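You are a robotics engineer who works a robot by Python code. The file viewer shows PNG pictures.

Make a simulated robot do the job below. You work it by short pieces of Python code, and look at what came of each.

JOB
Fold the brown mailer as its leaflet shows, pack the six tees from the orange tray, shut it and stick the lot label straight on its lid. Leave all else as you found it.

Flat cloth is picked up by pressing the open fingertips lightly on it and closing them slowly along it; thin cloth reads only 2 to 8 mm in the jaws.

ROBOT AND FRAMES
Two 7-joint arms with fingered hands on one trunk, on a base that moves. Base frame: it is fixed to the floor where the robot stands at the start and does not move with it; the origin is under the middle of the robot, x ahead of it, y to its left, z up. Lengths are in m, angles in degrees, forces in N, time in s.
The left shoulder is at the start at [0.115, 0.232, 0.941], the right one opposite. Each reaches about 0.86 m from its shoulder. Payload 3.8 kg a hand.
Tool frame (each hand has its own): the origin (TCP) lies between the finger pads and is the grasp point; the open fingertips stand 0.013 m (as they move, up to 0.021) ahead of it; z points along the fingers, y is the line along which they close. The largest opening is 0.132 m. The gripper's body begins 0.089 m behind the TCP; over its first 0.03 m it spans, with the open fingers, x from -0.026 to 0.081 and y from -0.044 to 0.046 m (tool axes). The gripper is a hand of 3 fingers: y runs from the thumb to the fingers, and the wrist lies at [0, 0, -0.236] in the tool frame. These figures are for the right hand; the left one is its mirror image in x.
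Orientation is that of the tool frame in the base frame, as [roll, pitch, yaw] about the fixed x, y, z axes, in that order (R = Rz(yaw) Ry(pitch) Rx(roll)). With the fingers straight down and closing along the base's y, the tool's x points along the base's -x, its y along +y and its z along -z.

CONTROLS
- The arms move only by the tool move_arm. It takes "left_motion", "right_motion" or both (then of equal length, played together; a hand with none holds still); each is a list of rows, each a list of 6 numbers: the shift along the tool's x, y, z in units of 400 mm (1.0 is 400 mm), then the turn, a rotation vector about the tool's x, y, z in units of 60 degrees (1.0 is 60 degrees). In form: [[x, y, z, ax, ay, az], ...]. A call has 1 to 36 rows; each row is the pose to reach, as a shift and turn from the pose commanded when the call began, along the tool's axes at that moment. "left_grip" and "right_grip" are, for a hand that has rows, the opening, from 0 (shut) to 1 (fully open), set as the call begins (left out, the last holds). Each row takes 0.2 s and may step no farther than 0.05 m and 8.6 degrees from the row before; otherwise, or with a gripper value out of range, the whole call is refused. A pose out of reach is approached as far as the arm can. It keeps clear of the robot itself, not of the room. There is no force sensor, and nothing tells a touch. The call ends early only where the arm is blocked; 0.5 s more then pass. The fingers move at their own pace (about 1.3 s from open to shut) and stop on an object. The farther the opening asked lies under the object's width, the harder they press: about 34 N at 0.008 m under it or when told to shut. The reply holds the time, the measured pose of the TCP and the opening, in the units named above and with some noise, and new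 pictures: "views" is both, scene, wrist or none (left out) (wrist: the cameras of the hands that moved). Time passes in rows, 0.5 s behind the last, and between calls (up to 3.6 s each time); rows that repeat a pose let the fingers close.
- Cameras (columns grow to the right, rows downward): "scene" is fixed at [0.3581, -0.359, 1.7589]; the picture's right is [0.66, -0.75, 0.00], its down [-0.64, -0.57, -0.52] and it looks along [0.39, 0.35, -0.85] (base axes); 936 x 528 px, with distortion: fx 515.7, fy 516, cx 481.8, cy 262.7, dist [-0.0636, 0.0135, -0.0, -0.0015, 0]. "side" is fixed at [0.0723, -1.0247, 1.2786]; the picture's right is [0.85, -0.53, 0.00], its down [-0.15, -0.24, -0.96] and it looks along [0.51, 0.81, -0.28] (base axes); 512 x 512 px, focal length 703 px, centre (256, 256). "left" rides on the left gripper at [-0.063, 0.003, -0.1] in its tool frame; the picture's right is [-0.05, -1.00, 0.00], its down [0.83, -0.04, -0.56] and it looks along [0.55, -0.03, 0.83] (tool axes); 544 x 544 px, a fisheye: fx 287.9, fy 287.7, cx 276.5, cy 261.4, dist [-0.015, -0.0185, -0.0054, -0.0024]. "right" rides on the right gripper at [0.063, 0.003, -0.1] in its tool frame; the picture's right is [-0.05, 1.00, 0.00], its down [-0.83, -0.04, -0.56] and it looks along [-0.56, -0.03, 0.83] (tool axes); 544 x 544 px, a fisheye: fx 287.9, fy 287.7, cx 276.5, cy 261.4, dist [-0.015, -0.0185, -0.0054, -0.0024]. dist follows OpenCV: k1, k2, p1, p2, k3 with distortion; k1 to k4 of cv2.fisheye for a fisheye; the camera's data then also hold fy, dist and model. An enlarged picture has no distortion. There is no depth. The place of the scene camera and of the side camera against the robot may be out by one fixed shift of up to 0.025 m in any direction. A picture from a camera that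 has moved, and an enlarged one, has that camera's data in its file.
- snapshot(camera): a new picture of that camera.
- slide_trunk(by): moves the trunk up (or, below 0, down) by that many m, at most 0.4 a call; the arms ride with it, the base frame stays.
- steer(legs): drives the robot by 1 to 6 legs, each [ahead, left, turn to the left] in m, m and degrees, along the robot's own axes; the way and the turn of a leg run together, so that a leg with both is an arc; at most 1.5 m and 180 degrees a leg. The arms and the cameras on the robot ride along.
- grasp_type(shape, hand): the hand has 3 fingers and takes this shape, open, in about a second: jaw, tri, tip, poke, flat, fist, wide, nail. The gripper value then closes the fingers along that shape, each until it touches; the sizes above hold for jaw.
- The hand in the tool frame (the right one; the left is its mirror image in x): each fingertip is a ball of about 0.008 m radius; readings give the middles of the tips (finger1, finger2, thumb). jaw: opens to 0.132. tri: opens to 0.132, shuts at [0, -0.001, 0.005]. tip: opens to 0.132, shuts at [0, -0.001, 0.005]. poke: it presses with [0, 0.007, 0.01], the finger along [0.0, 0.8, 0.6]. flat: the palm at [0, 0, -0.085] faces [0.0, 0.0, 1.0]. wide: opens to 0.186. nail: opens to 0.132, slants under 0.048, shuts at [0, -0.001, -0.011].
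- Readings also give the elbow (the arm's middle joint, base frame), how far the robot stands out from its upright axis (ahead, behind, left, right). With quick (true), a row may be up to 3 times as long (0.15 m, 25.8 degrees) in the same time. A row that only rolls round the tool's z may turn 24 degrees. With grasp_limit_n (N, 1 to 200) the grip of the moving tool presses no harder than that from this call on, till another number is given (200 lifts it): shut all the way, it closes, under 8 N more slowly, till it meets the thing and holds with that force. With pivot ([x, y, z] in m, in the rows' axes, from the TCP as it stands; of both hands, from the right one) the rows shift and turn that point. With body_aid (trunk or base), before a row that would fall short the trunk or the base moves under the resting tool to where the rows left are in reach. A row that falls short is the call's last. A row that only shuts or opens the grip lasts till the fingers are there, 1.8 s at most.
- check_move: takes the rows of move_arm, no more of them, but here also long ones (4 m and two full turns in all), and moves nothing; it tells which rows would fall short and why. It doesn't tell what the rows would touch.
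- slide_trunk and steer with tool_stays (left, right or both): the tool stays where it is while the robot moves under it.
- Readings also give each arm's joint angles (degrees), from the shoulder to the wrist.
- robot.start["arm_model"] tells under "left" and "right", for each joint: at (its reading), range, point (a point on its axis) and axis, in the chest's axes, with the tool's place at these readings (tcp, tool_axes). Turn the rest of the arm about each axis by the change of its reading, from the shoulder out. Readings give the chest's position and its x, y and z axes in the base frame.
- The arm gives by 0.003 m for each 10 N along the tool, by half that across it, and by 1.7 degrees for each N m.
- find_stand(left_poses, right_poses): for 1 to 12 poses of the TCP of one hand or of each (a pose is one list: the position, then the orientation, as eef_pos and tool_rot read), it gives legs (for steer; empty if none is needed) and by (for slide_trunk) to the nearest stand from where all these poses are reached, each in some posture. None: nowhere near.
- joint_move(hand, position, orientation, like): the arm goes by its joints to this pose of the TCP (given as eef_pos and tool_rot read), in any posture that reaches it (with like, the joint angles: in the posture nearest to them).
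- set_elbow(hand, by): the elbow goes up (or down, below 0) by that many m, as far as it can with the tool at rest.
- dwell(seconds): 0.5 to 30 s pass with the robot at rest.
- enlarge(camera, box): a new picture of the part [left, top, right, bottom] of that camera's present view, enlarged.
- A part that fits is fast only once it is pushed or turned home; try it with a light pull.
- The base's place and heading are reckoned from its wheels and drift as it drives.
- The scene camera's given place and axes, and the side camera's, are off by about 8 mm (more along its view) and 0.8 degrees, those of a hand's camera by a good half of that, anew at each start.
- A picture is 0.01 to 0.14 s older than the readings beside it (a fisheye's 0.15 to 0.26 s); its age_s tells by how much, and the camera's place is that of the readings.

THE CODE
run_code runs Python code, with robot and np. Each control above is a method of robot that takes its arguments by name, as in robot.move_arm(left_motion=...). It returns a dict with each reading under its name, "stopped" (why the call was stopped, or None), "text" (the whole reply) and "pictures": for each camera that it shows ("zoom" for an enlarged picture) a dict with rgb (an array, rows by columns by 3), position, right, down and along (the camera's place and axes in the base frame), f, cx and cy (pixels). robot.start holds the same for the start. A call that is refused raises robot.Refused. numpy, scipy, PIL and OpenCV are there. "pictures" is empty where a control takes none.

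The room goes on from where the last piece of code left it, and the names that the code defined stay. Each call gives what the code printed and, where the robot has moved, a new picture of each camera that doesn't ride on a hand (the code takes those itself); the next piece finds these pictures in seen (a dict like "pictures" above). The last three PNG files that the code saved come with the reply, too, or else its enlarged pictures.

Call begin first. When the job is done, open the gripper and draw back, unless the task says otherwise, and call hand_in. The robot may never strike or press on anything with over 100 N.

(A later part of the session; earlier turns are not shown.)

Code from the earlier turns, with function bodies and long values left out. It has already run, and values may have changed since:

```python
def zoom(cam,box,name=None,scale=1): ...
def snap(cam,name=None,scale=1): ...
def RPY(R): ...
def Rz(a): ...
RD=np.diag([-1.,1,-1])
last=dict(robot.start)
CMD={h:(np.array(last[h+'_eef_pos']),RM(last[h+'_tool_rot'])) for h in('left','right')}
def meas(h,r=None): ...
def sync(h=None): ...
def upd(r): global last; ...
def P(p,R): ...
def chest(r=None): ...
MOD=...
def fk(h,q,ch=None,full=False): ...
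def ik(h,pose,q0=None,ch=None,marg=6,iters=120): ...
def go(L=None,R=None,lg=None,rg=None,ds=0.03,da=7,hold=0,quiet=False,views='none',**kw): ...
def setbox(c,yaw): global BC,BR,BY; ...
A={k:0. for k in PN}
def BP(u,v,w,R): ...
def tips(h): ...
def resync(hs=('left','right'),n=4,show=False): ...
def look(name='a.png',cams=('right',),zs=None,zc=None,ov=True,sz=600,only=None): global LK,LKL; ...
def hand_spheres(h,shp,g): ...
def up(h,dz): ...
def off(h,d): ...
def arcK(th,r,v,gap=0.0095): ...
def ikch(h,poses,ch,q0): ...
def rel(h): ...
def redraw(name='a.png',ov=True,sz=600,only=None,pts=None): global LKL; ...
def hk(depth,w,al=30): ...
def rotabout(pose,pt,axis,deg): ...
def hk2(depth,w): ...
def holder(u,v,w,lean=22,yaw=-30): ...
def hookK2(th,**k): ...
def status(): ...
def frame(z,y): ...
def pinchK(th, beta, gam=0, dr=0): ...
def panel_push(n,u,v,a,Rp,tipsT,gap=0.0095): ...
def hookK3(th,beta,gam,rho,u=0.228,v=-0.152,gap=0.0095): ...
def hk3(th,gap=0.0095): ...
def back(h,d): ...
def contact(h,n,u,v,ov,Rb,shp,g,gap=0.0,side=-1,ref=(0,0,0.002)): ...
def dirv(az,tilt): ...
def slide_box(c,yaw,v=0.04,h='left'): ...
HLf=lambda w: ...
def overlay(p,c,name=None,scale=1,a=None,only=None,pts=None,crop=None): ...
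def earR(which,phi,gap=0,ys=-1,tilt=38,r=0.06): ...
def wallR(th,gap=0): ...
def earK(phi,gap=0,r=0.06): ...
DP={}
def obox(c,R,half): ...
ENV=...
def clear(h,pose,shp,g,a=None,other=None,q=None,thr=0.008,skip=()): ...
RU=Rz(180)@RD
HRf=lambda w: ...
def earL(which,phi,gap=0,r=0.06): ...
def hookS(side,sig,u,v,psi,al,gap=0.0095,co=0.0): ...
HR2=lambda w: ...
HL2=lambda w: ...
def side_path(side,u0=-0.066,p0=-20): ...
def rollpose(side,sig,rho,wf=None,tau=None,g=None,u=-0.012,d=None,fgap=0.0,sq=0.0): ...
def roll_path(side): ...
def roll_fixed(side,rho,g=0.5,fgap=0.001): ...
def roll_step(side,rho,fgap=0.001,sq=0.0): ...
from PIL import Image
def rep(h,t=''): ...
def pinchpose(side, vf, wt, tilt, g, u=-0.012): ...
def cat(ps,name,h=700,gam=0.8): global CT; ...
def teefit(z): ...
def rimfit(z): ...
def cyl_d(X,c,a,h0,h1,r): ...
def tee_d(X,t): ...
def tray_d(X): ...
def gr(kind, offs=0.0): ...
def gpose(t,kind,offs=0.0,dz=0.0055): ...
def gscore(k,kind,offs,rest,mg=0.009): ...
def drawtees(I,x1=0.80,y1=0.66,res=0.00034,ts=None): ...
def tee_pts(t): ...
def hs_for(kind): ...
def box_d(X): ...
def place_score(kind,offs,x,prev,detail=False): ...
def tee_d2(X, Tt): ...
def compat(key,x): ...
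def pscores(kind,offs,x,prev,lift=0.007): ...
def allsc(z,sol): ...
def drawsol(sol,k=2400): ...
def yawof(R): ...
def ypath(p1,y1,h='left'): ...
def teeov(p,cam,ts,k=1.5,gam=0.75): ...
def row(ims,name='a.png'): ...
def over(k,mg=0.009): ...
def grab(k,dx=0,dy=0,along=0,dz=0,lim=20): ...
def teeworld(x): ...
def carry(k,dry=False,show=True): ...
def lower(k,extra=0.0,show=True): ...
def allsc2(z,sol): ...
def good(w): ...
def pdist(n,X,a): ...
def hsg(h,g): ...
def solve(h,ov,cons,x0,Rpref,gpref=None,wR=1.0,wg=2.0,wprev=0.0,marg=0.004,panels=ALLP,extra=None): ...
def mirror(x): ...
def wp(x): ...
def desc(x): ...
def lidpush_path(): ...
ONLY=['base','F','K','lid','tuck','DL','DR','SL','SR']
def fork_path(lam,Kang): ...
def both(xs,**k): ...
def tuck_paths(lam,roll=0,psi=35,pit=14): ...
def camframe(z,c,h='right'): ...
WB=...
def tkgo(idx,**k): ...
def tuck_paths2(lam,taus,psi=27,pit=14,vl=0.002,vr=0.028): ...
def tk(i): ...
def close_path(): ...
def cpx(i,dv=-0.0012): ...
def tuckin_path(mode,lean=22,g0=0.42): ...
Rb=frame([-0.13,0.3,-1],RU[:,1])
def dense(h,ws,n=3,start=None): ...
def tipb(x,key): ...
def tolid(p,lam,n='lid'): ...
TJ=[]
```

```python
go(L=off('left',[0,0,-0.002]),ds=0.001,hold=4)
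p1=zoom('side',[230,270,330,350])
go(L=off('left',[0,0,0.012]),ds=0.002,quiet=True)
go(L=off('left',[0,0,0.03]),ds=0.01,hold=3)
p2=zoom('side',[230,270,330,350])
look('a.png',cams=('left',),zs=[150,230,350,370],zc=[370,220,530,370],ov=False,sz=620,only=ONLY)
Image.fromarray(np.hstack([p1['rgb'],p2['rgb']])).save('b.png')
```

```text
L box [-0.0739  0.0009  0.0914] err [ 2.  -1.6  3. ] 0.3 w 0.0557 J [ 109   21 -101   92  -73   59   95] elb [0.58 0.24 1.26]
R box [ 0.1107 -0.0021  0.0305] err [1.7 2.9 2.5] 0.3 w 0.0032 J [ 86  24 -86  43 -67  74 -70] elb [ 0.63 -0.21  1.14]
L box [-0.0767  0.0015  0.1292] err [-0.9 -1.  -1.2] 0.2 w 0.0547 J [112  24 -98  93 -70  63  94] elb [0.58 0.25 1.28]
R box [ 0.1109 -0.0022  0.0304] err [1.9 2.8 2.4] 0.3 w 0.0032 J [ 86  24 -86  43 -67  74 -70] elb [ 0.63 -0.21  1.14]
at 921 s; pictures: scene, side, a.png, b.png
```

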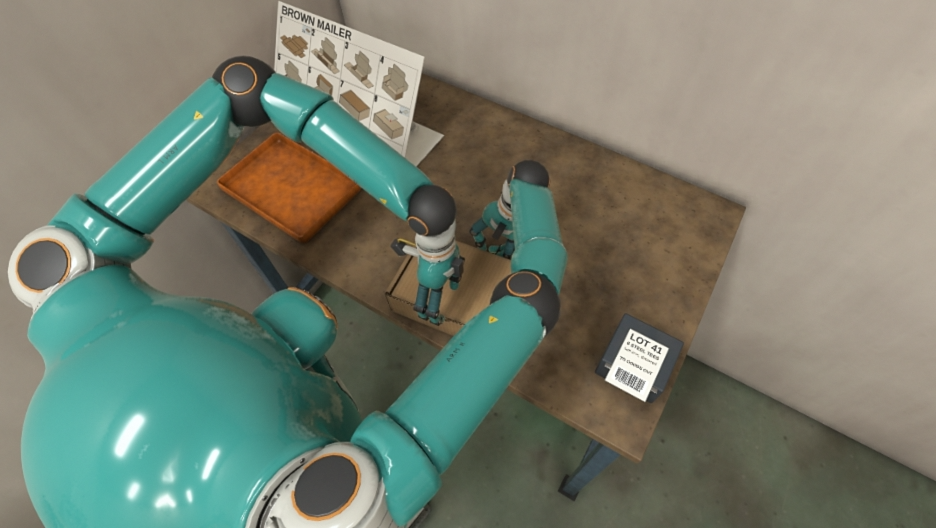

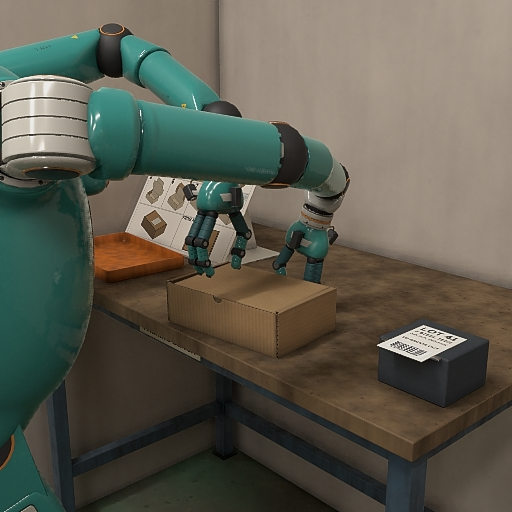

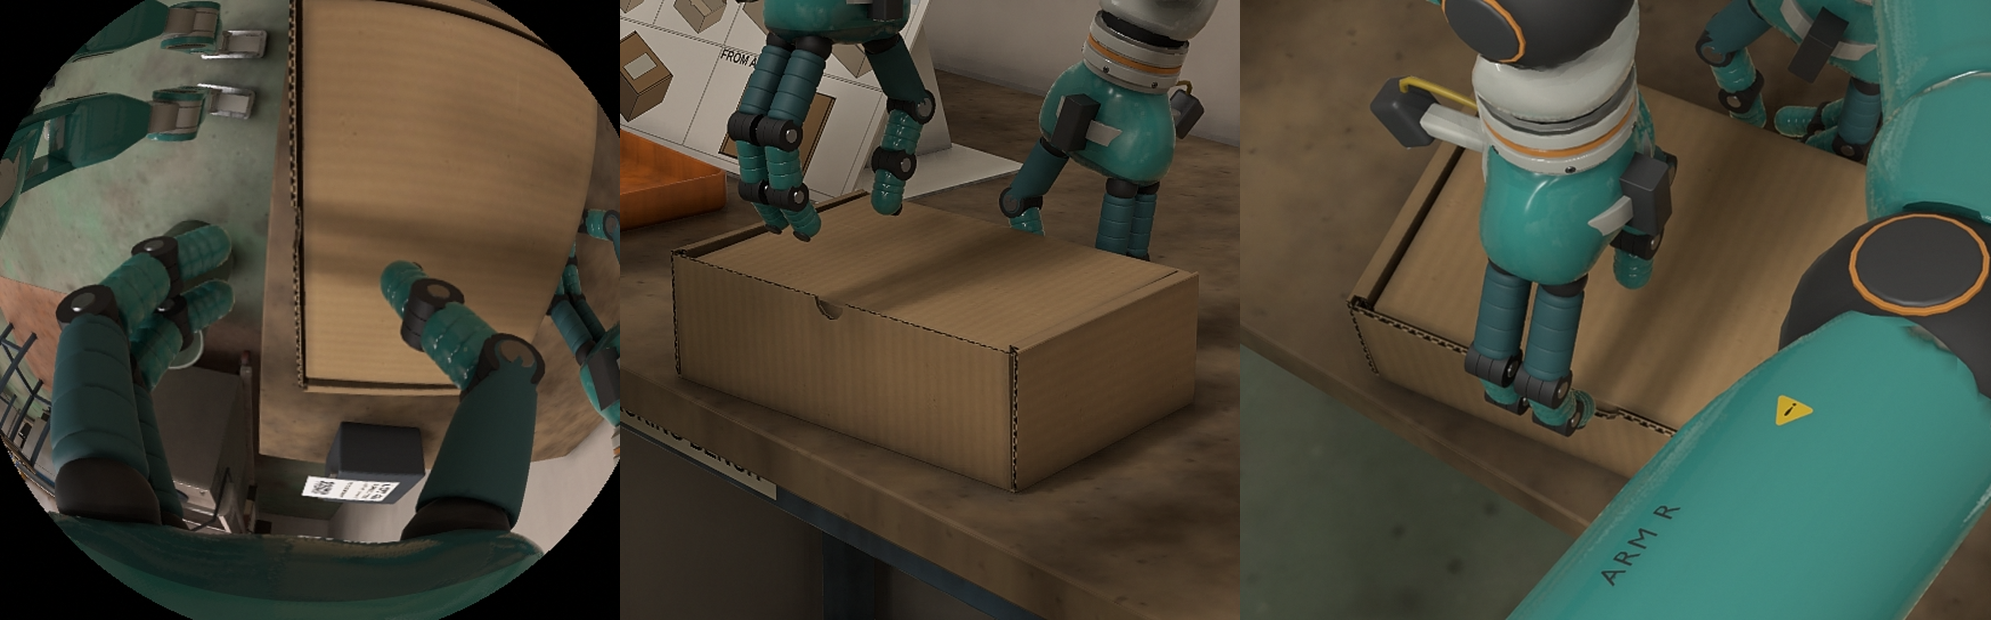

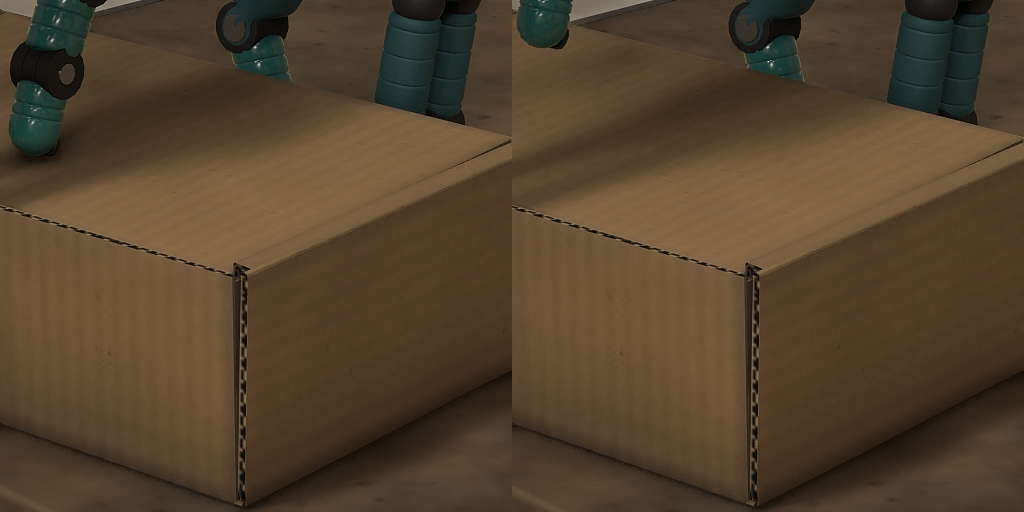

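```python
go(L=off('left',[0,0.02,0.07]),quiet=True)
go(L=BP(-0.03,0.2,0.22,BR.T@CMD['left'][1]),R=[BP(0.125,-0.015,0.06,Rb)],quiet=True)
go(R=[BP(0.135,-0.07,0.17,Rb),BP(0.07,-0.17,0.22,RU)])
look('a.png',cams=('left','right'),zs=[150,230,350,370],zc=[370,220,560,370],ov=True,sz=480,only=ONLY)
p=zoom('scene',[335,110,405,180]); Image.fromarray(p['rgb']).save('b.png')
```

```text
L box [-0.028   0.1967  0.2194] err [ 2.  -3.3 -0.6] 0.3 w 0.0547 J [115  62 -98 115 -66  71  79] elb [0.49 0.43 1.33]
R box [ 0.0681 -0.1693  0.2206] err [-1.9  0.7  0.6] 0.4 w 0.0032 J [102  56 -87  77 -75  86 -61] elb [ 0.6  -0.35  1.28]
at 926 s; pictures: scene, side, a.png, b.png
```

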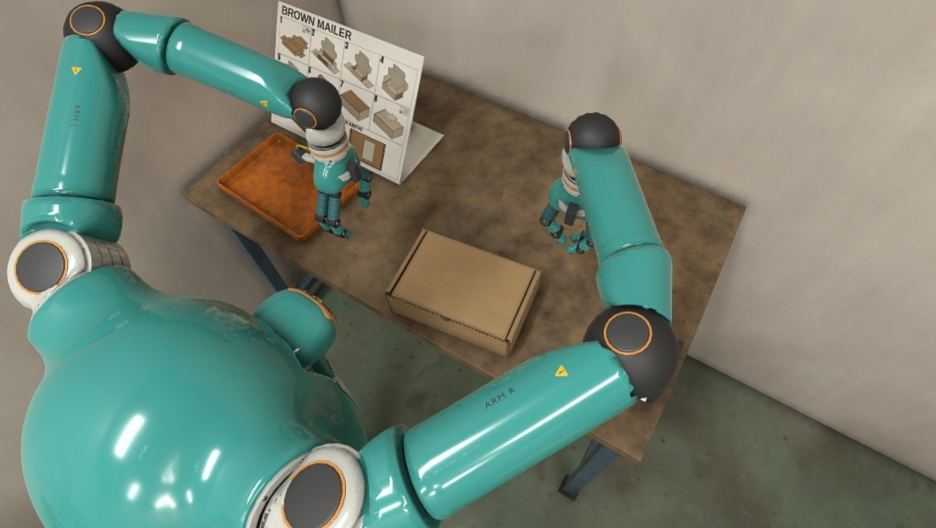

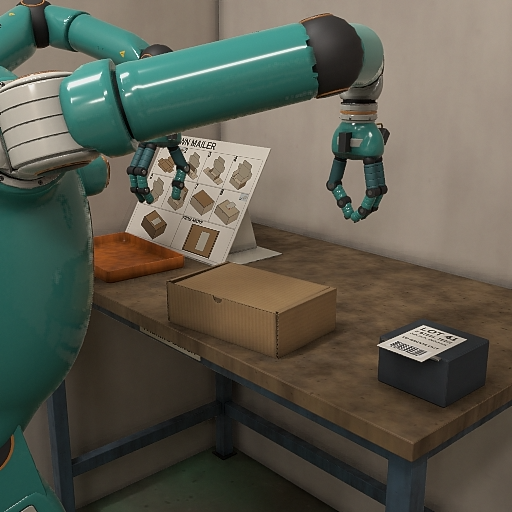

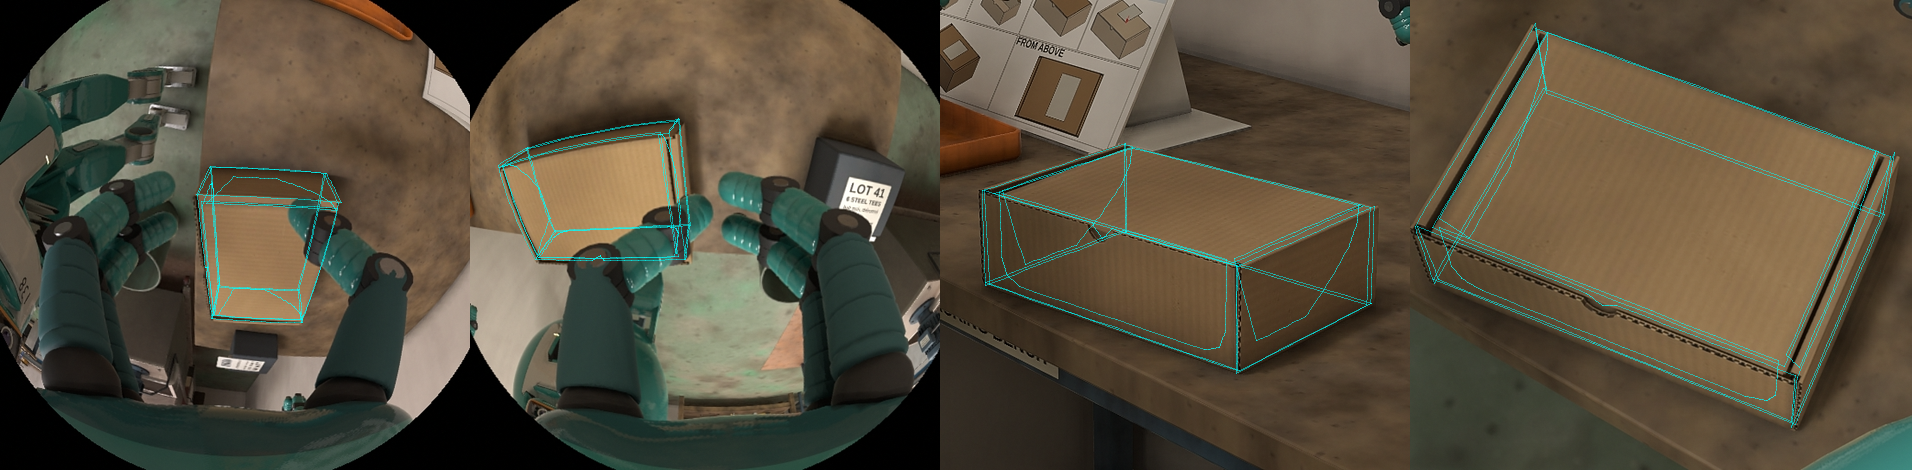

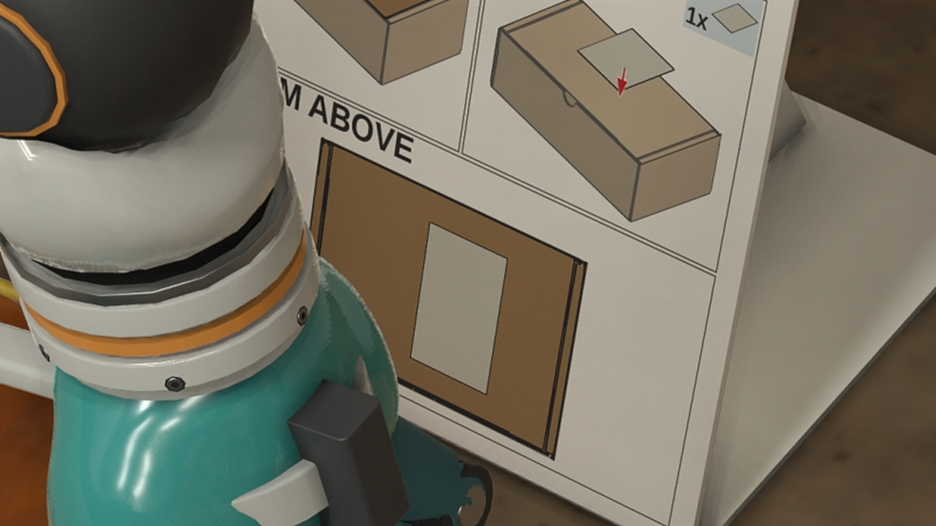

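```python
go(L=BP(-0.05,0.03,0.22,BR.T@CMD['left'][1]))
p=zoom('scene',[338,122,398,178]); Image.fromarray(p['rgb']).save('a.png'); pL1=p
p=zoom('side',[172,212,226,266]); Image.fromarray(p['rgb']).resize((900,900),Image.BICUBIC).save('b.png'); pL2=p
```

```text
L box [-0.0483  0.0315  0.2196] err [ 1.7  1.5 -0.4] 0.3 w 0.0547 J [118  33 -94  94 -62  71  87] elb [0.56 0.29 1.33]
R box [ 0.0674 -0.1683  0.2208] err [-2.6  1.7  0.8] 0.1 w 0.0032 J [101  56 -87  77 -75  86 -61] elb [ 0.6  -0.35  1.28]
at 928 s; pictures: scene, side, a.png, b.png
```

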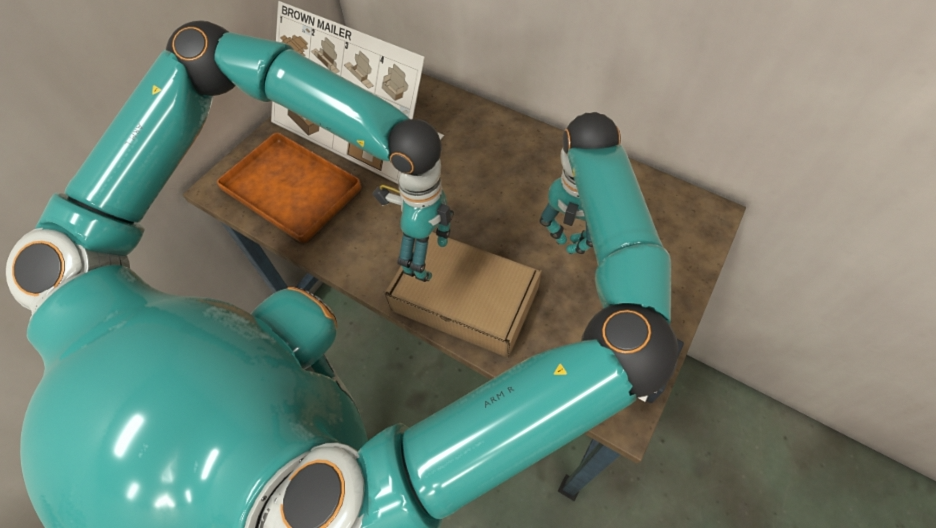

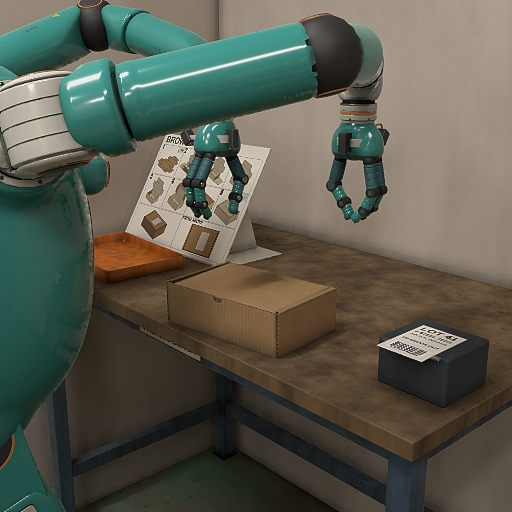

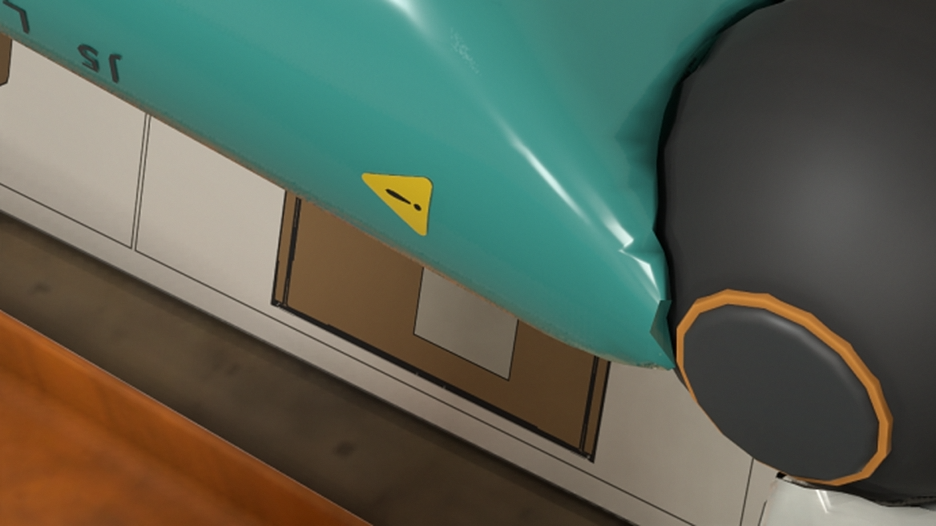

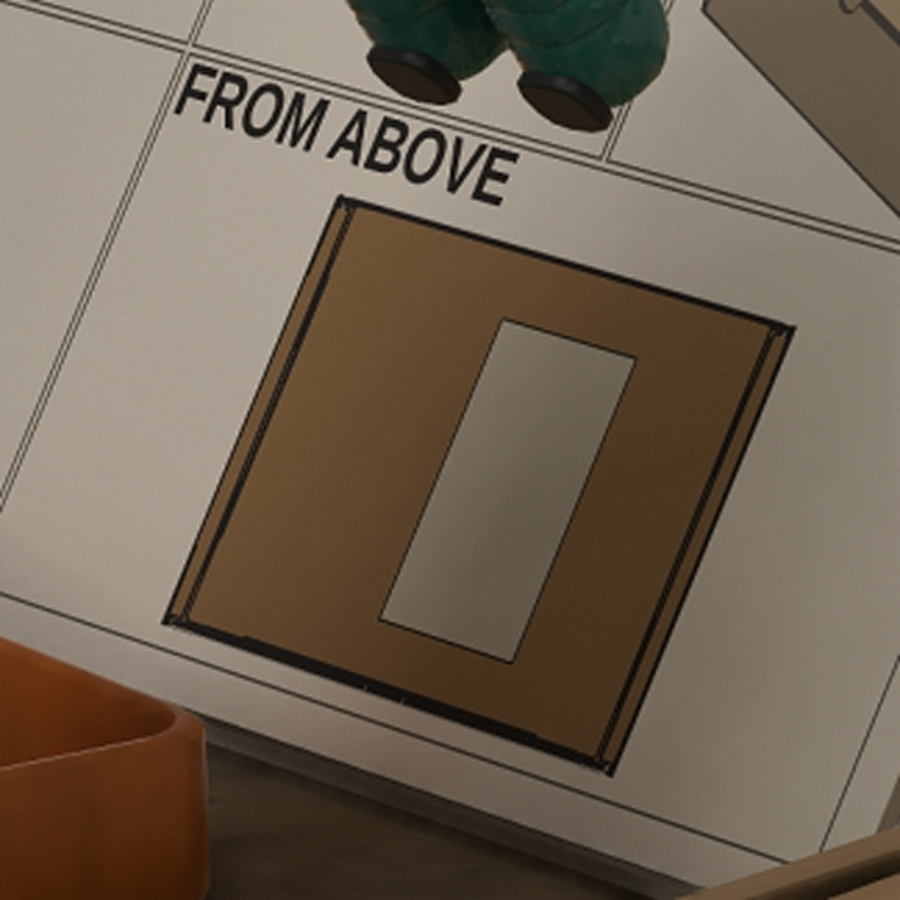

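```python
import cv2
H=cv2.getPerspectiveTransform(np.float32([[339,195],[796,327],[612,777],[162,624]]),np.float32([[0.083,0.1295],[0.083,-0.1295],[-0.083,-0.1295],[-0.083,0.1295]]))
Lq=cv2.perspectiveTransform(np.float32([[[503,319],[636,358],[513,663],[380,619]]]),H)[0]; print(np.round(Lq,4),Lq.mean(0))
p=zoom('side',[365,305,500,415]); Image.fromarray(p['rgb']).resize((1000,1000),Image.BICUBIC).save('a.png')
print(DP)
print(ENV)
try: print(WB)
except Exception as e: print(e)
```

```text
[[ 0.057   0.0176]
 [ 0.0571 -0.0573]
 [-0.0567 -0.0583]
 [-0.0568  0.0175]] [ 0.0002 -0.0201]
{'topFL': array([ 0.7551, -0.3096,  0.8747]), 'topFR': array([ 0.7747, -0.4241,  0.8773]), 'topBR': array([ 0.8789, -0.4071,  0.8762]), 'topBL': array([ 0.8598, -0.2922,  0.8764]), 'labFL': array([ 0.725 , -0.3354,  0.878 ]), 'labFR': array([ 0.738 , -0.4105,  0.8784]), 'labBR': array([ 0.8503, -0.391 ,  0.8784]), 'labBL': array([ 0.8375, -0.3161,  0.8784])}
{'disp': (array([ 0.8051, -0.3583,  0.84  ]), array([[ 0.9816, -0.1908,  0.    ],
       [ 0.1908,  0.9816,  0.    ],
       [ 0.    ,  0.    ,  1.    ]]), array([0.072 , 0.068 , 0.0382])), 'leaf': (array([0.8747, 0.527 , 0.9363]), array([[ 0.8609, -0.1697,  0.4795],
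       [ 0.1518,  0.9855,  0.0763],
       [-0.4855,  0.0071,  0.8742]]), array([0.003 , 0.21  , 0.1508])), 'tray': (array([0.655, 0.5  , 0.82 ]), array([[ 0.9903, -0.1392,  0.    ],
       [ 0.1392,  0.9903,  0.    ],
       [ 0.    ,  0.    ,  1.    ]]), array([0.105, 0.145, 0.022]))}
[(array([ 0.6883, -0.2081,  1.0735]), array([[ 0.8629,  0.5048, -0.024 ],
       [ 0.3701, -0.5988,  0.7103],
       [ 0.3442, -0.6218, -0.7035]])), (array([ 0.6796, -0.1589,  1.0435]), array([[ 0.4303,  0.8839,  0.183 ],
       [-0.034 , -0.1867,  0.9818],
       [ 0.902 , -0.4287, -0.0503]])), (array([ 0.6729, -0.0689,  0.9982]), array([[-0.1709,  0.7079,  0.6853],
       [-0.1713, -0.7063,  0.6869],
       [ 0.9703, -0.    ,  0.2419]]))]
at 928 s; pictures: a.png
```

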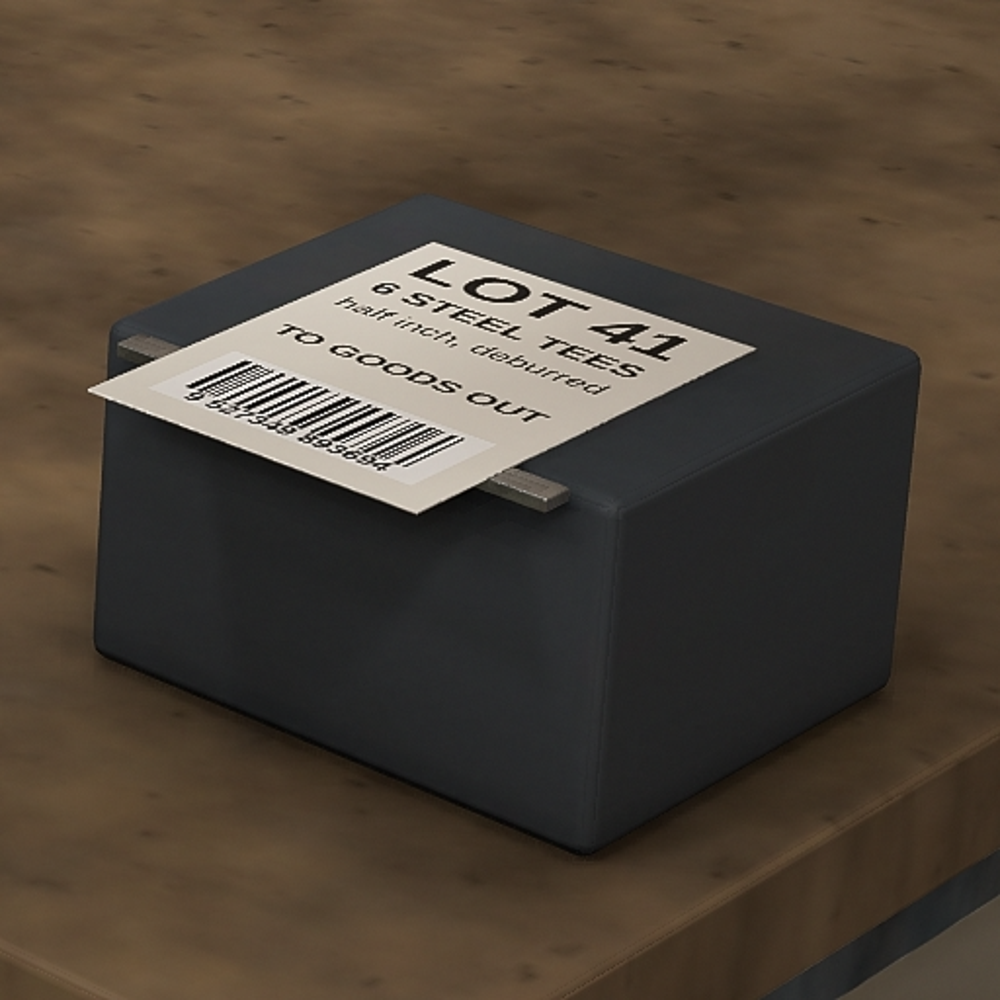

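```python
S,N=hand_spheres('right','jaw',0.0)
for s_,n in zip(S,N):
    if n.startswith('th') or n.startswith('f+'): print(n,np.round(s_*1000,1))
print(MOD['right']['rng'],MOD['left']['rng'])
print(chest())
print({k:last[k] for k in last if 'trunk' in k or 'stands' in k or 'robot' in k})
LY=9.8; RL=Rz(LY); LF=(DP['labFL']+DP['labFR'])/2
Rg=RL@frame([1,0,0],[0,0,1]); G0=P(LF+RL@np.array([0.007,0,0]),Rg)
def place(th,dz=0,L=0.107,du=0,dv=0):
    t=np.radians(th); R=frame([np.cos(t),0,-np.sin(t)],[np.sin(t),0,np.cos(t)])
    return BP(0.057+du-L*np.cos(t),-0.020+dv,0.079+dz+L*np.sin(t),R)
for th in (14,18,22,26,30):
    print(th,clear('right',place(th),'jaw',0.0,A,None,None,0.012))
pv=lambda p:list(map(float,np.r_[p[0],RPY(p[1])]))
r=robot.find_stand(right_poses=[pv(G0),pv(P(G0[0]-0.08*Rg[:,2],Rg)),pv(place(24)),pv(place(24,0.05))],left_poses=[pv(BP(0.05,-0.02,0.09,RD))]); print(r['text'])
```

```text
f+0 [ 12.  35. -87.  11.]
f+0 [ 12.   36.  -74.2  10.2]
f+0 [ 12.   37.  -61.5  10.5]
f+0 [ 12.   38.  -48.7  10.8]
f+1 [ 12.  39. -36.  12.]
f+1 [ 12.   34.5 -28.7  10.6]
f+1 [ 12.   30.  -21.5  10.2]
f+1 [ 12.   25.5 -14.2   9.9]
f+2 [12.  21.  -7.  10.5]
f+2 [12.  15.8 -4.6  8.9]
f+2 [12.  10.5 -2.3  8.2]
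f+2 [12.   5.2  0.1  7.6]
f+tip [12.   0.   2.5  8. ]
th0 [  0.  -30.  -87.   12.5]
th0 [  0.  -31.5 -74.5  11.6]
th0 [  0.  -33.  -62.   11.8]
th0 [  0.  -34.5 -49.5  11.9]
th1 [  0. -36. -37.  13.]
th1 [  0.  -29.7 -31.2  11.4]
th1 [  0.  -23.5 -25.5  10.8]
th1 [  0.  -17.2 -19.8  10.1]
th2 [  0.  -11.  -14.   10.5]
th2 [  0.   -7.8 -10.5   8.9]
th2 [ 0.  -4.5 -7.   8.2]
th2 [ 0.  -1.2 -3.5  7.6]
thtip [0. 2. 0. 8.]
[[ -66.  170.]
 [ -23.  147.]
 [-147.  147.]
 [   2.  144.]
 [-164.  164.]
 [-115.  115.]
 [-172.  172.]] [[ -66.  170.]
 [ -23.  147.]
 [-147.  147.]
 [   2.  144.]
 [-164.  164.]
 [-115.  115.]
 [-172.  172.]]
(array([0.2464, 0.0047, 1.1843]), array([[ 0.9876, -0.1043,  0.1174],
       [ 0.1035,  0.9946,  0.0126],
       [-0.1181, -0.0003,  0.993 ]]))
{'trunk travel left (down, up)': [-0.481, 0.0], 'robot x, y, heading': [0.2652, 0.0074, 6.0], 'stands out': [0.631, 0.28, 0.317, 0.466]}
14 ['F/th1 -7', 'lid/th1 -4', 'tuck/th1 -4']
18 ['F/th1 0', 'lid/th1 3', 'tuck/th1 3']
22 ['F/th1 10', 'lid/th1 10', 'tuck/th1 11']
26 []
30 []
legs: [[0.0, 0.0, -30.0]]
by: 0.0
at 928 s; pictures: scene, side
```

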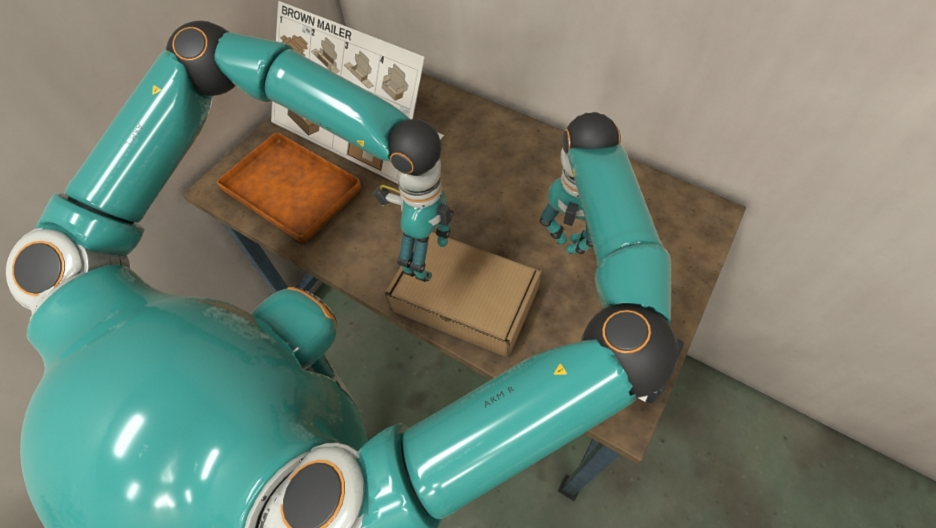

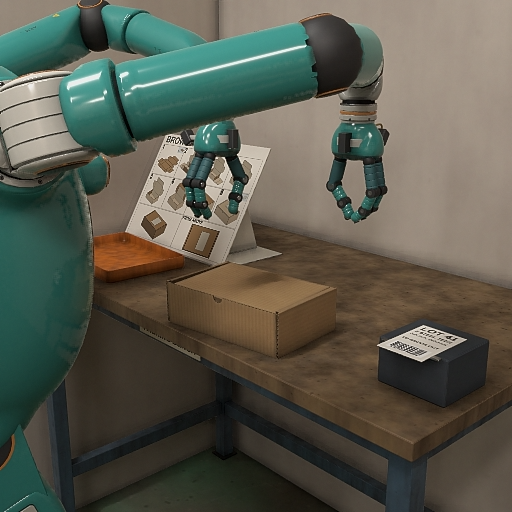

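```python
def tt(h):
    p,R=meas(h); return np.round((tips(h)-p)@R*1000,1)
print(tt('right'),last['right_gripper'] if 'right_gripper' in last else [k for k in last])
for g in (0.15,0.08,0.04,0.0):
    go(rg=g,hold=3,quiet=True); print(g,tt('right').tolist(),[last[k] for k in last if k.startswith('right') and ('open' in k or 'width' in k or 'grip' in k)])
p=zoom('side',[320,160,400,240]); Image.fromarray(p['rgb']).save('a.png')
p=snap('right'); Image.fromarray(p['rgb'][150:400,150:420]).resize((1080,1000),Image.BICUBIC).save('b.png')
```

```text
[[ 11.9   8.6   4.7]
 [-11.4   9.9   5.3]
 [  0.  -10.2   4.5]] ['stopped', 'text', 'clock', 'left_eef_pos', 'left_tool_rot', 'left_width', 'left_shape', 'left_fingertips', 'left_joint angles', 'left_elbow', 'right_eef_pos', 'right_tool_rot', 'right_width', 'right_shape', 'right_fingertips', 'right_joint angles', 'right_elbow', "left joints allow a turn about the tool's z of", 'trunk travel left (down, up)', 'robot x, y, heading', 'stands out', 'chest position', 'chest axes', 'pictures']
0.15 [[11.6, 17.8, 4.6], [-11.7, 17.7, 5.1], [0.4, -19.3, 4.1]] [0.0191]
0.08 [[12.0, 13.4, 5.2], [-11.9, 14.1, 5.1], [0.4, -14.0, 3.0]] [0.011]
0.04 [[12.4, 8.7, 5.3], [-11.6, 9.3, 5.0], [0.7, -9.1, 2.7]] [0.0055]
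0.0 [[12.7, -2.0, 1.6], [-11.9, -1.3, 1.0], [0.4, 2.6, -0.7]] [0.0]
at 933 s; pictures: scene, side, a.png, b.png
```

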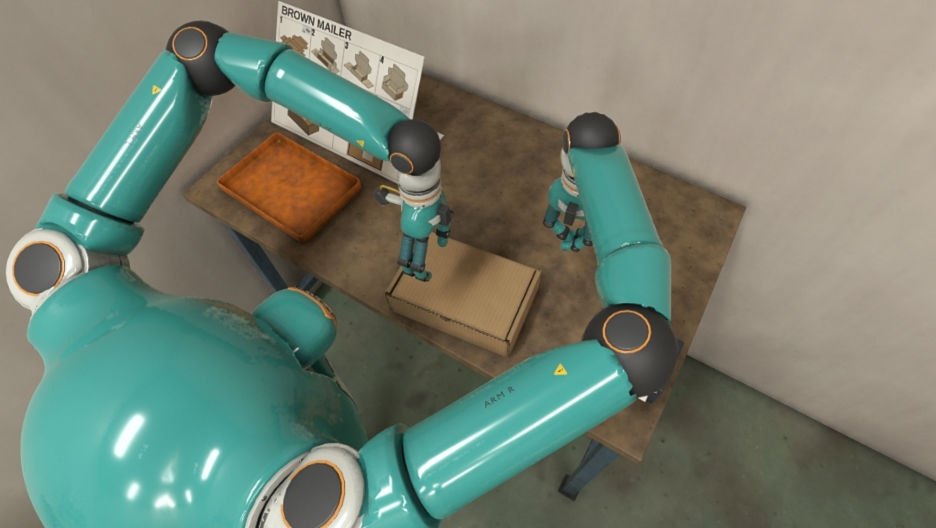

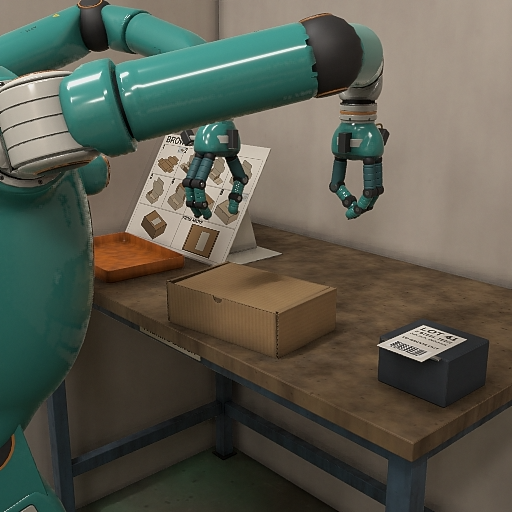

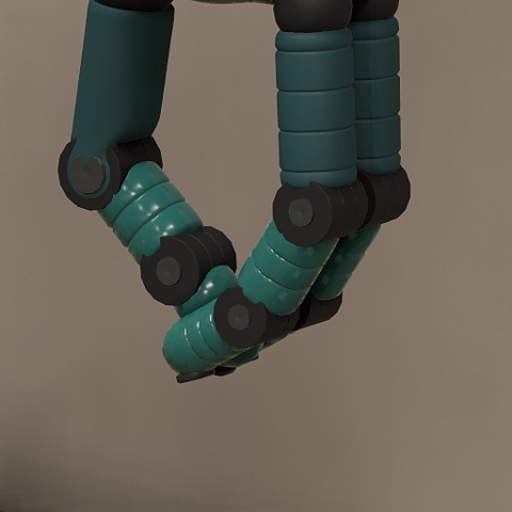

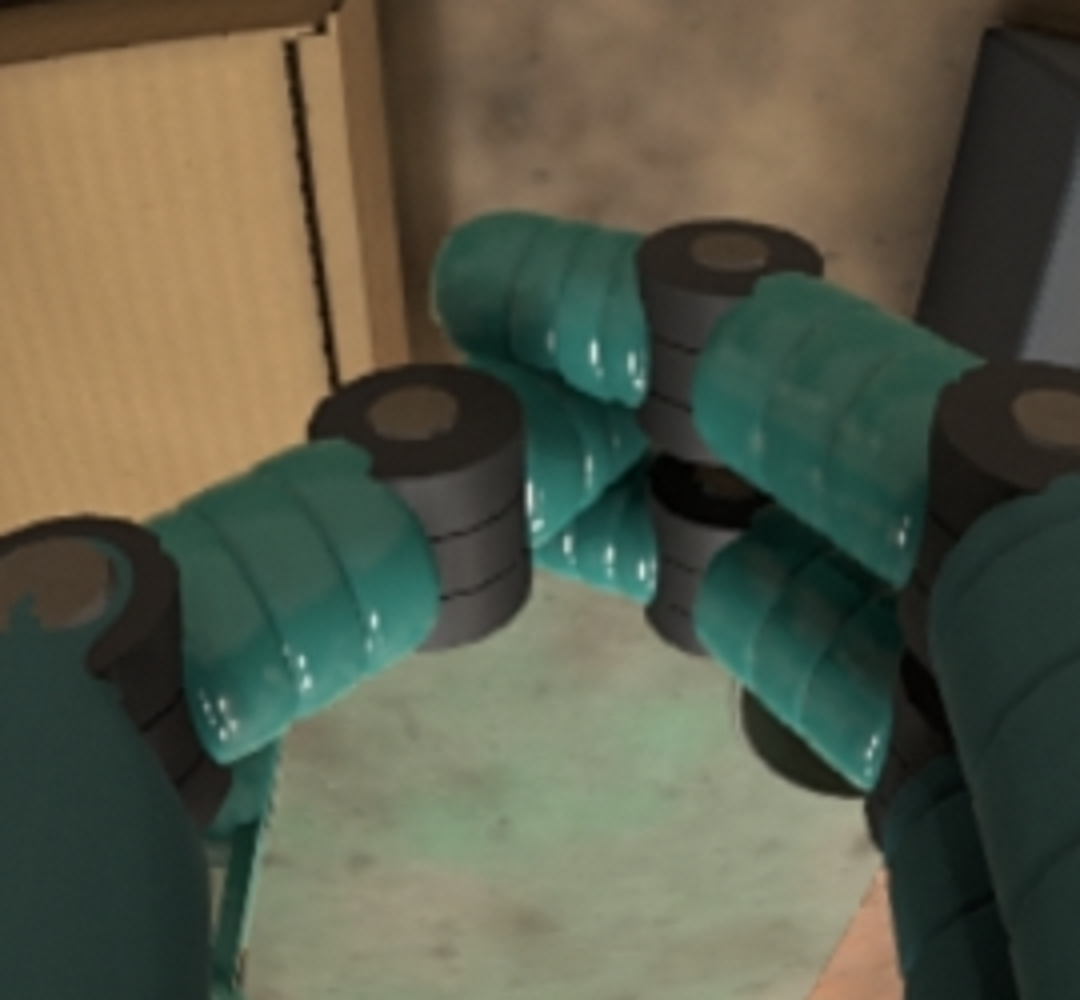

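```python
go(rg=0.2,hold=2,quiet=True)
ch0=chest(); b0=np.array(last['robot x, y, heading'])
def chest_at(x,y,hd,dz=0):
    R=Rz(hd-b0[2]); return (R@(ch0[0]-np.r_[b0[:2],0])+np.array([x,y,dz]),R@ch0[1])
print('shoulder',fk('right',np.array(last['right_joint angles']),ch0,True)[2][[1,3,5]])
seeds=[[40,30,-40,100,-30,30,0],[20,20,0,90,0,-30,0],[20,20,0,90,90,40,-90],[60,50,-70,110,60,-40,-90],[30,40,-30,100,-90,-40,90],[80,70,-80,110,-60,50,-50],[10,30,-10,90,-150,50,120],[0,30,0,90,150,50,-120]]
Gpre=P(G0[0]-0.07*Rg[:,2],Rg)
Rpin=frame([0.1,-0.45,-0.9],[0,1,0]); Rpin=camframe([0.1,-0.45,-0.9],[-1,0,0],'left')
for st in ((0.265,0.007,6),(0.15,-0.05,6),(0.12,-0.08,6),(0.10,-0.05,10),(0.15,-0.05,-10),(0.2,0.0,-15)):
    ch=chest_at(*st); print('stand',st); seen_=[]
    for sd in seeds:
        q,e,an,mg=ik('right',G0,sd,ch)
        if e>0.002 or an>1: continue
        if any(np.abs(q-z).max()<12 for z in seen_): continue
        seen_.append(q); out=[np.round(q).astype(int).tolist()]; ms=[mg]; qq=q
        for ps in dense('right',[P(Gpre[0]+[0,0,0.04],Rg),place(22,0.05),place(22)],3,G0):
            qq,e,an,mg=ik('right',ps,qq,ch); ms.append(mg if e<0.002 and an<1 else -99)
        pts=fk('right',qq,ch,True)[2]
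        print('  ',out[0],np.round(qq).astype(int).tolist(),'min',int(min(ms)),'elb',np.round(ch[1].T@(pts[3]-ch[0]),2),'wr',np.round(ch[1].T@(pts[5]-ch[0]),2))
    q,e,an,mg=ik('left',BP(0.05,-0.02,0.09,Rpin),None,ch); print('   L',np.round(q).astype(int),round(e,3),int(mg))
```

```text
shoulder [[ 0.3133 -0.2256  1.2026]
 [ 0.6028 -0.3505  1.2759]
 [ 0.8272 -0.1532  1.2614]]
stand (0.265, 0.007, 6)
   [-17, 35, 5, 107, 15, 7, 21] [3, 19, -36, 139, -22, -66, 33] min -99 elb [ 0.06 -0.33 -0.31] wr [ 0.23 -0.14 -0.15]
   [-17, 37, 4, 107, 27, 8, 10] [3, 19, -36, 139, -22, -66, 33] min -99 elb [ 0.06 -0.33 -0.31] wr [ 0.23 -0.14 -0.15]
   [-11, 11, 25, 108, 96, -28, -77] [3, 19, -36, 139, -22, -66, 33] min -99 elb [ 0.06 -0.33 -0.31] wr [ 0.23 -0.14 -0.15]
   [0, 77, -45, 108, 99, 51, -33] [26, 41, -58, 140, 156, 79, -115] min -99 elb [ 0.17 -0.42 -0.22] wr [ 0.23 -0.14 -0.15]
   [-9, 69, -29, 108, -87, -40, 146] [3, 19, -36, 139, -22, -66, 33] min -99 elb [ 0.06 -0.33 -0.31] wr [ 0.23 -0.14 -0.15]
   [-17, 36, 4, 107, -157, -7, -167] [119, 8, -146, 138, -163, 99, -4] min -99 elb [ 0.32 -0.13  0.14] wr [ 0.22 -0.12 -0.15]
   [-15, 20, 17, 108, -71, 17, 97] [3, 19, -36, 139, -22, -66, 33] min -99 elb [ 0.06 -0.33 -0.31] wr [ 0.23 -0.14 -0.15]
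   L [ 125   17 -138   87   -2   12  123] 0.0 7
stand (0.15, -0.05, 6)
   [3, 30, -1, 95, 11, -1, 19] [27, 19, -38, 117, -15, -66, 44] min 15 elb [ 0.2  -0.32 -0.26] wr [ 0.35 -0.09 -0.13]
   [4, 39, -9, 95, 98, 9, -61] [26, 17, -37, 117, 163, 65, -138] min -99 elb [ 0.19 -0.31 -0.27] wr [ 0.35 -0.09 -0.14]
   [16, 61, -41, 96, 107, 36, -46] [26, 17, -37, 117, 163, 65, -138] min -99 elb [ 0.19 -0.31 -0.27] wr [ 0.35 -0.09 -0.14]
   [4, 31, -2, 95, -56, -1, 87] [28, 21, -39, 117, -15, -66, 46] min 15 elb [ 0.2  -0.32 -0.26] wr [ 0.35 -0.09 -0.13]
   [3, 30, -1, 95, -161, 1, -169] [122, 12, -146, 116, -163, 73, -13] min -99 elb [ 0.32 -0.14  0.16] wr [ 0.34 -0.08 -0.13]
   [6, 12, 17, 95, -100, 19, 113] [7, -22, 0, 115, -163, 48, 145] min -99 elb [ 0.08 -0.12 -0.29] wr [ 0.35 -0.15 -0.17]
   L [ 96  25 -99  53 -58  45 139] 0.0 31
stand (0.12, -0.08, 6)
   [9, 26, -1, 91, 9, -3, 17] [36, 19, -42, 108, -15, -65, 51] min 22 elb [ 0.24 -0.31 -0.24] wr [ 0.38 -0.07 -0.13]
   [12, 42, -19, 91, 106, 17, -65] [30, 12, -35, 108, 163, 63, -140] min -99 elb [ 0.21 -0.27 -0.26] wr [ 0.38 -0.07 -0.13]
   [19, 54, -38, 92, 109, 31, -53] [30, 12, -35, 108, 163, 63, -140] min -99 elb [ 0.21 -0.27 -0.26] wr [ 0.38 -0.07 -0.13]
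   [9, 30, -6, 91, -56, -5, 85] [36, 19, -42, 108, -15, -65, 51] min 22 elb [ 0.24 -0.31 -0.24] wr [ 0.38 -0.07 -0.13]
   [9, 26, -1, 91, -163, 2, -171] [120, 14, -141, 108, -163, 68, -20] min -99 elb [ 0.33 -0.16  0.15] wr [ 0.38 -0.06 -0.13]
   [12, 8, 18, 91, -107, 20, 114] [14, -22, 2, 107, -163, 44, 146] min -99 elb [ 0.11 -0.12 -0.28] wr [ 0.39 -0.13 -0.17]
   L [ 91  22 -88  39 -63  55 130] 0.0 35
stand (0.1, -0.05, 10)
   [7, 31, 2, 88, 12, 0, 19] [30, 23, -34, 111, -12, -63, 46] min 21 elb [ 0.21 -0.34 -0.25] wr [ 0.39 -0.12 -0.13]
   [8, 22, 12, 88, 88, -10, -67] [30, 23, -34, 111, -12, -63, 46] min 21 elb [ 0.21 -0.34 -0.25] wr [ 0.39 -0.12 -0.13]
   [18, 61, -40, 89, 106, 34, -41] [25, 13, -27, 111, 163, 60, -144] min -99 elb [ 0.19 -0.29 -0.28] wr [ 0.39 -0.12 -0.13]
   [8, 40, -8, 88, -89, -9, 128] [32, 25, -36, 111, -12, -63, 49] min 21 elb [ 0.22 -0.34 -0.24] wr [ 0.39 -0.12 -0.13]
   [7, 31, 2, 88, -160, -1, -169] [119, 20, -145, 110, -163, 68, -20] min -99 elb [ 0.33 -0.19  0.16] wr [ 0.39 -0.1  -0.12]
   [11, 11, 24, 89, -99, 22, 109] [16, -22, 10, 109, -163, 48, 144] min -99 elb [ 0.12 -0.12 -0.28] wr [ 0.39 -0.17 -0.16]
   L [ 93   3 -88  11 -57  58 118] 0.011 7
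stand (0.15, -0.05, -10)
   [23, 28, -19, 82, 6, 2, 26] [46, 18, -56, 105, -9, -61, 56] min 27 elb [ 0.28 -0.28 -0.2 ] wr [ 0.36 -0.   -0.13]
   [23, 29, -20, 82, 28, 2, 5] [46, 18, -56, 105, -9, -61, 56] min 27 elb [ 0.28 -0.28 -0.2 ] wr [ 0.36 -0.   -0.13]
   [21, 16, -3, 81, 90, -14, -74] [46, 18, -56, 105, -9, -61, 56] min 27 elb [ 0.28 -0.28 -0.2 ] wr [ 0.36 -0.   -0.13]
   [22, 26, -15, 82, -57, 3, 86] [47, 18, -57, 105, -9, -61, 57] min 27 elb [ 0.28 -0.29 -0.2 ] wr [ 0.36 -0.   -0.13]
   [23, 29, -20, 82, -159, -2, -169] [128, -3, -143, 103, -163, 61, -12] min -99 elb [ 0.28 -0.06  0.15] wr [ 0.35  0.01 -0.13]
   [21, 18, -6, 81, -87, 11, 106] [14, -22, -11, 102, -163, 46, 148] min -99 elb [ 0.11 -0.11 -0.28] wr [ 0.38 -0.05 -0.16]
   L [ 105   48 -121   79  -50   28  148] 0.0 23
stand (0.2, 0.0, -15)
   [22, 35, -24, 83, 7, 6, 31] [38, 21, -53, 115, -7, -60, 47] min 20 elb [ 0.25 -0.31 -0.23] wr [ 0.32 -0.04 -0.14]
   [23, 38, -28, 83, 37, 7, 5] [38, 21, -53, 115, -7, -60, 47] min 20 elb [ 0.25 -0.31 -0.23] wr [ 0.32 -0.04 -0.14]
   [19, 14, 3, 83, 93, -25, -78] [38, 21, -53, 115, -7, -60, 47] min 20 elb [ 0.25 -0.31 -0.23] wr [ 0.32 -0.04 -0.14]
   [20, 28, -13, 83, -58, 10, 88] [40, 22, -55, 115, -7, -60, 50] min 20 elb [ 0.25 -0.32 -0.22] wr [ 0.32 -0.04 -0.14]
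   [23, 37, -26, 83, -154, -7, -166] [135, -11, -146, 113, -163, 68, 0] min -99 elb [ 0.25 -0.02  0.16] wr [ 0.31 -0.01 -0.14]
   [18, 18, -2, 83, -82, 20, 101] [40, 22, -55, 115, -7, -60, 50] min 20 elb [ 0.25 -0.32 -0.22] wr [ 0.32 -0.04 -0.14]
   L [ 121   40 -146   94  -16    8  133] 0.0 0
at 934 s; pictures: scene, side
```

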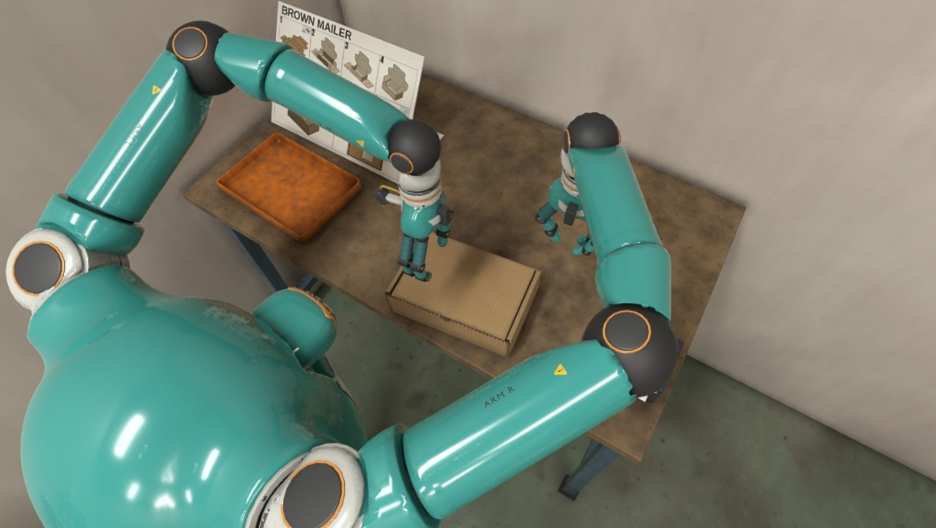

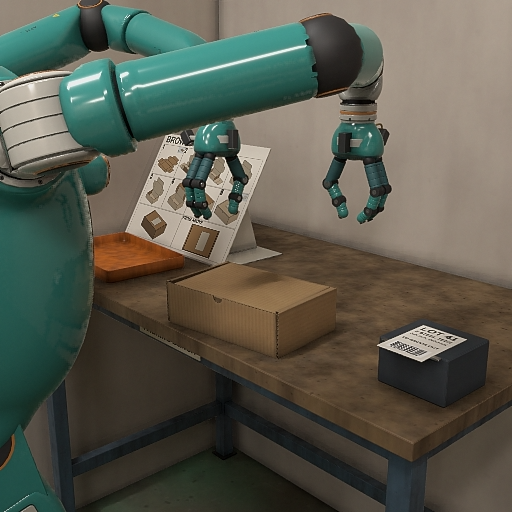

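```python
r=upd(robot.steer(legs=[[-0.13,0,0]])); print(r['stopped'],last['robot x, y, heading'])
sync('left'); sync('right'); resync()
status()
look('a.png',cams=('left','right'),zs=[150,230,350,370],zc=[370,220,560,370],ov=True,sz=480,only=ONLY)
```

```text
None [0.1353, -0.0112, 5.9]
resync left [-1.5 -0.8 -0.7] 0.00
resync right [-0.  -0.4  1.1] 0.10
L box [-0.1787  0.0571  0.218 ] err [-0.  0.  0.] 0.0 w 0.0547 J [117  33 -94  94 -62  71  87] elb [0.43 0.27 1.33]
R box [-0.0589 -0.1437  0.2212] err [-0.   0.   0.1] 0.0 w 0.0267 J [101  56 -87  77 -75  86 -61] elb [ 0.47 -0.37  1.28]
at 938 s; pictures: scene, side, a.png
```

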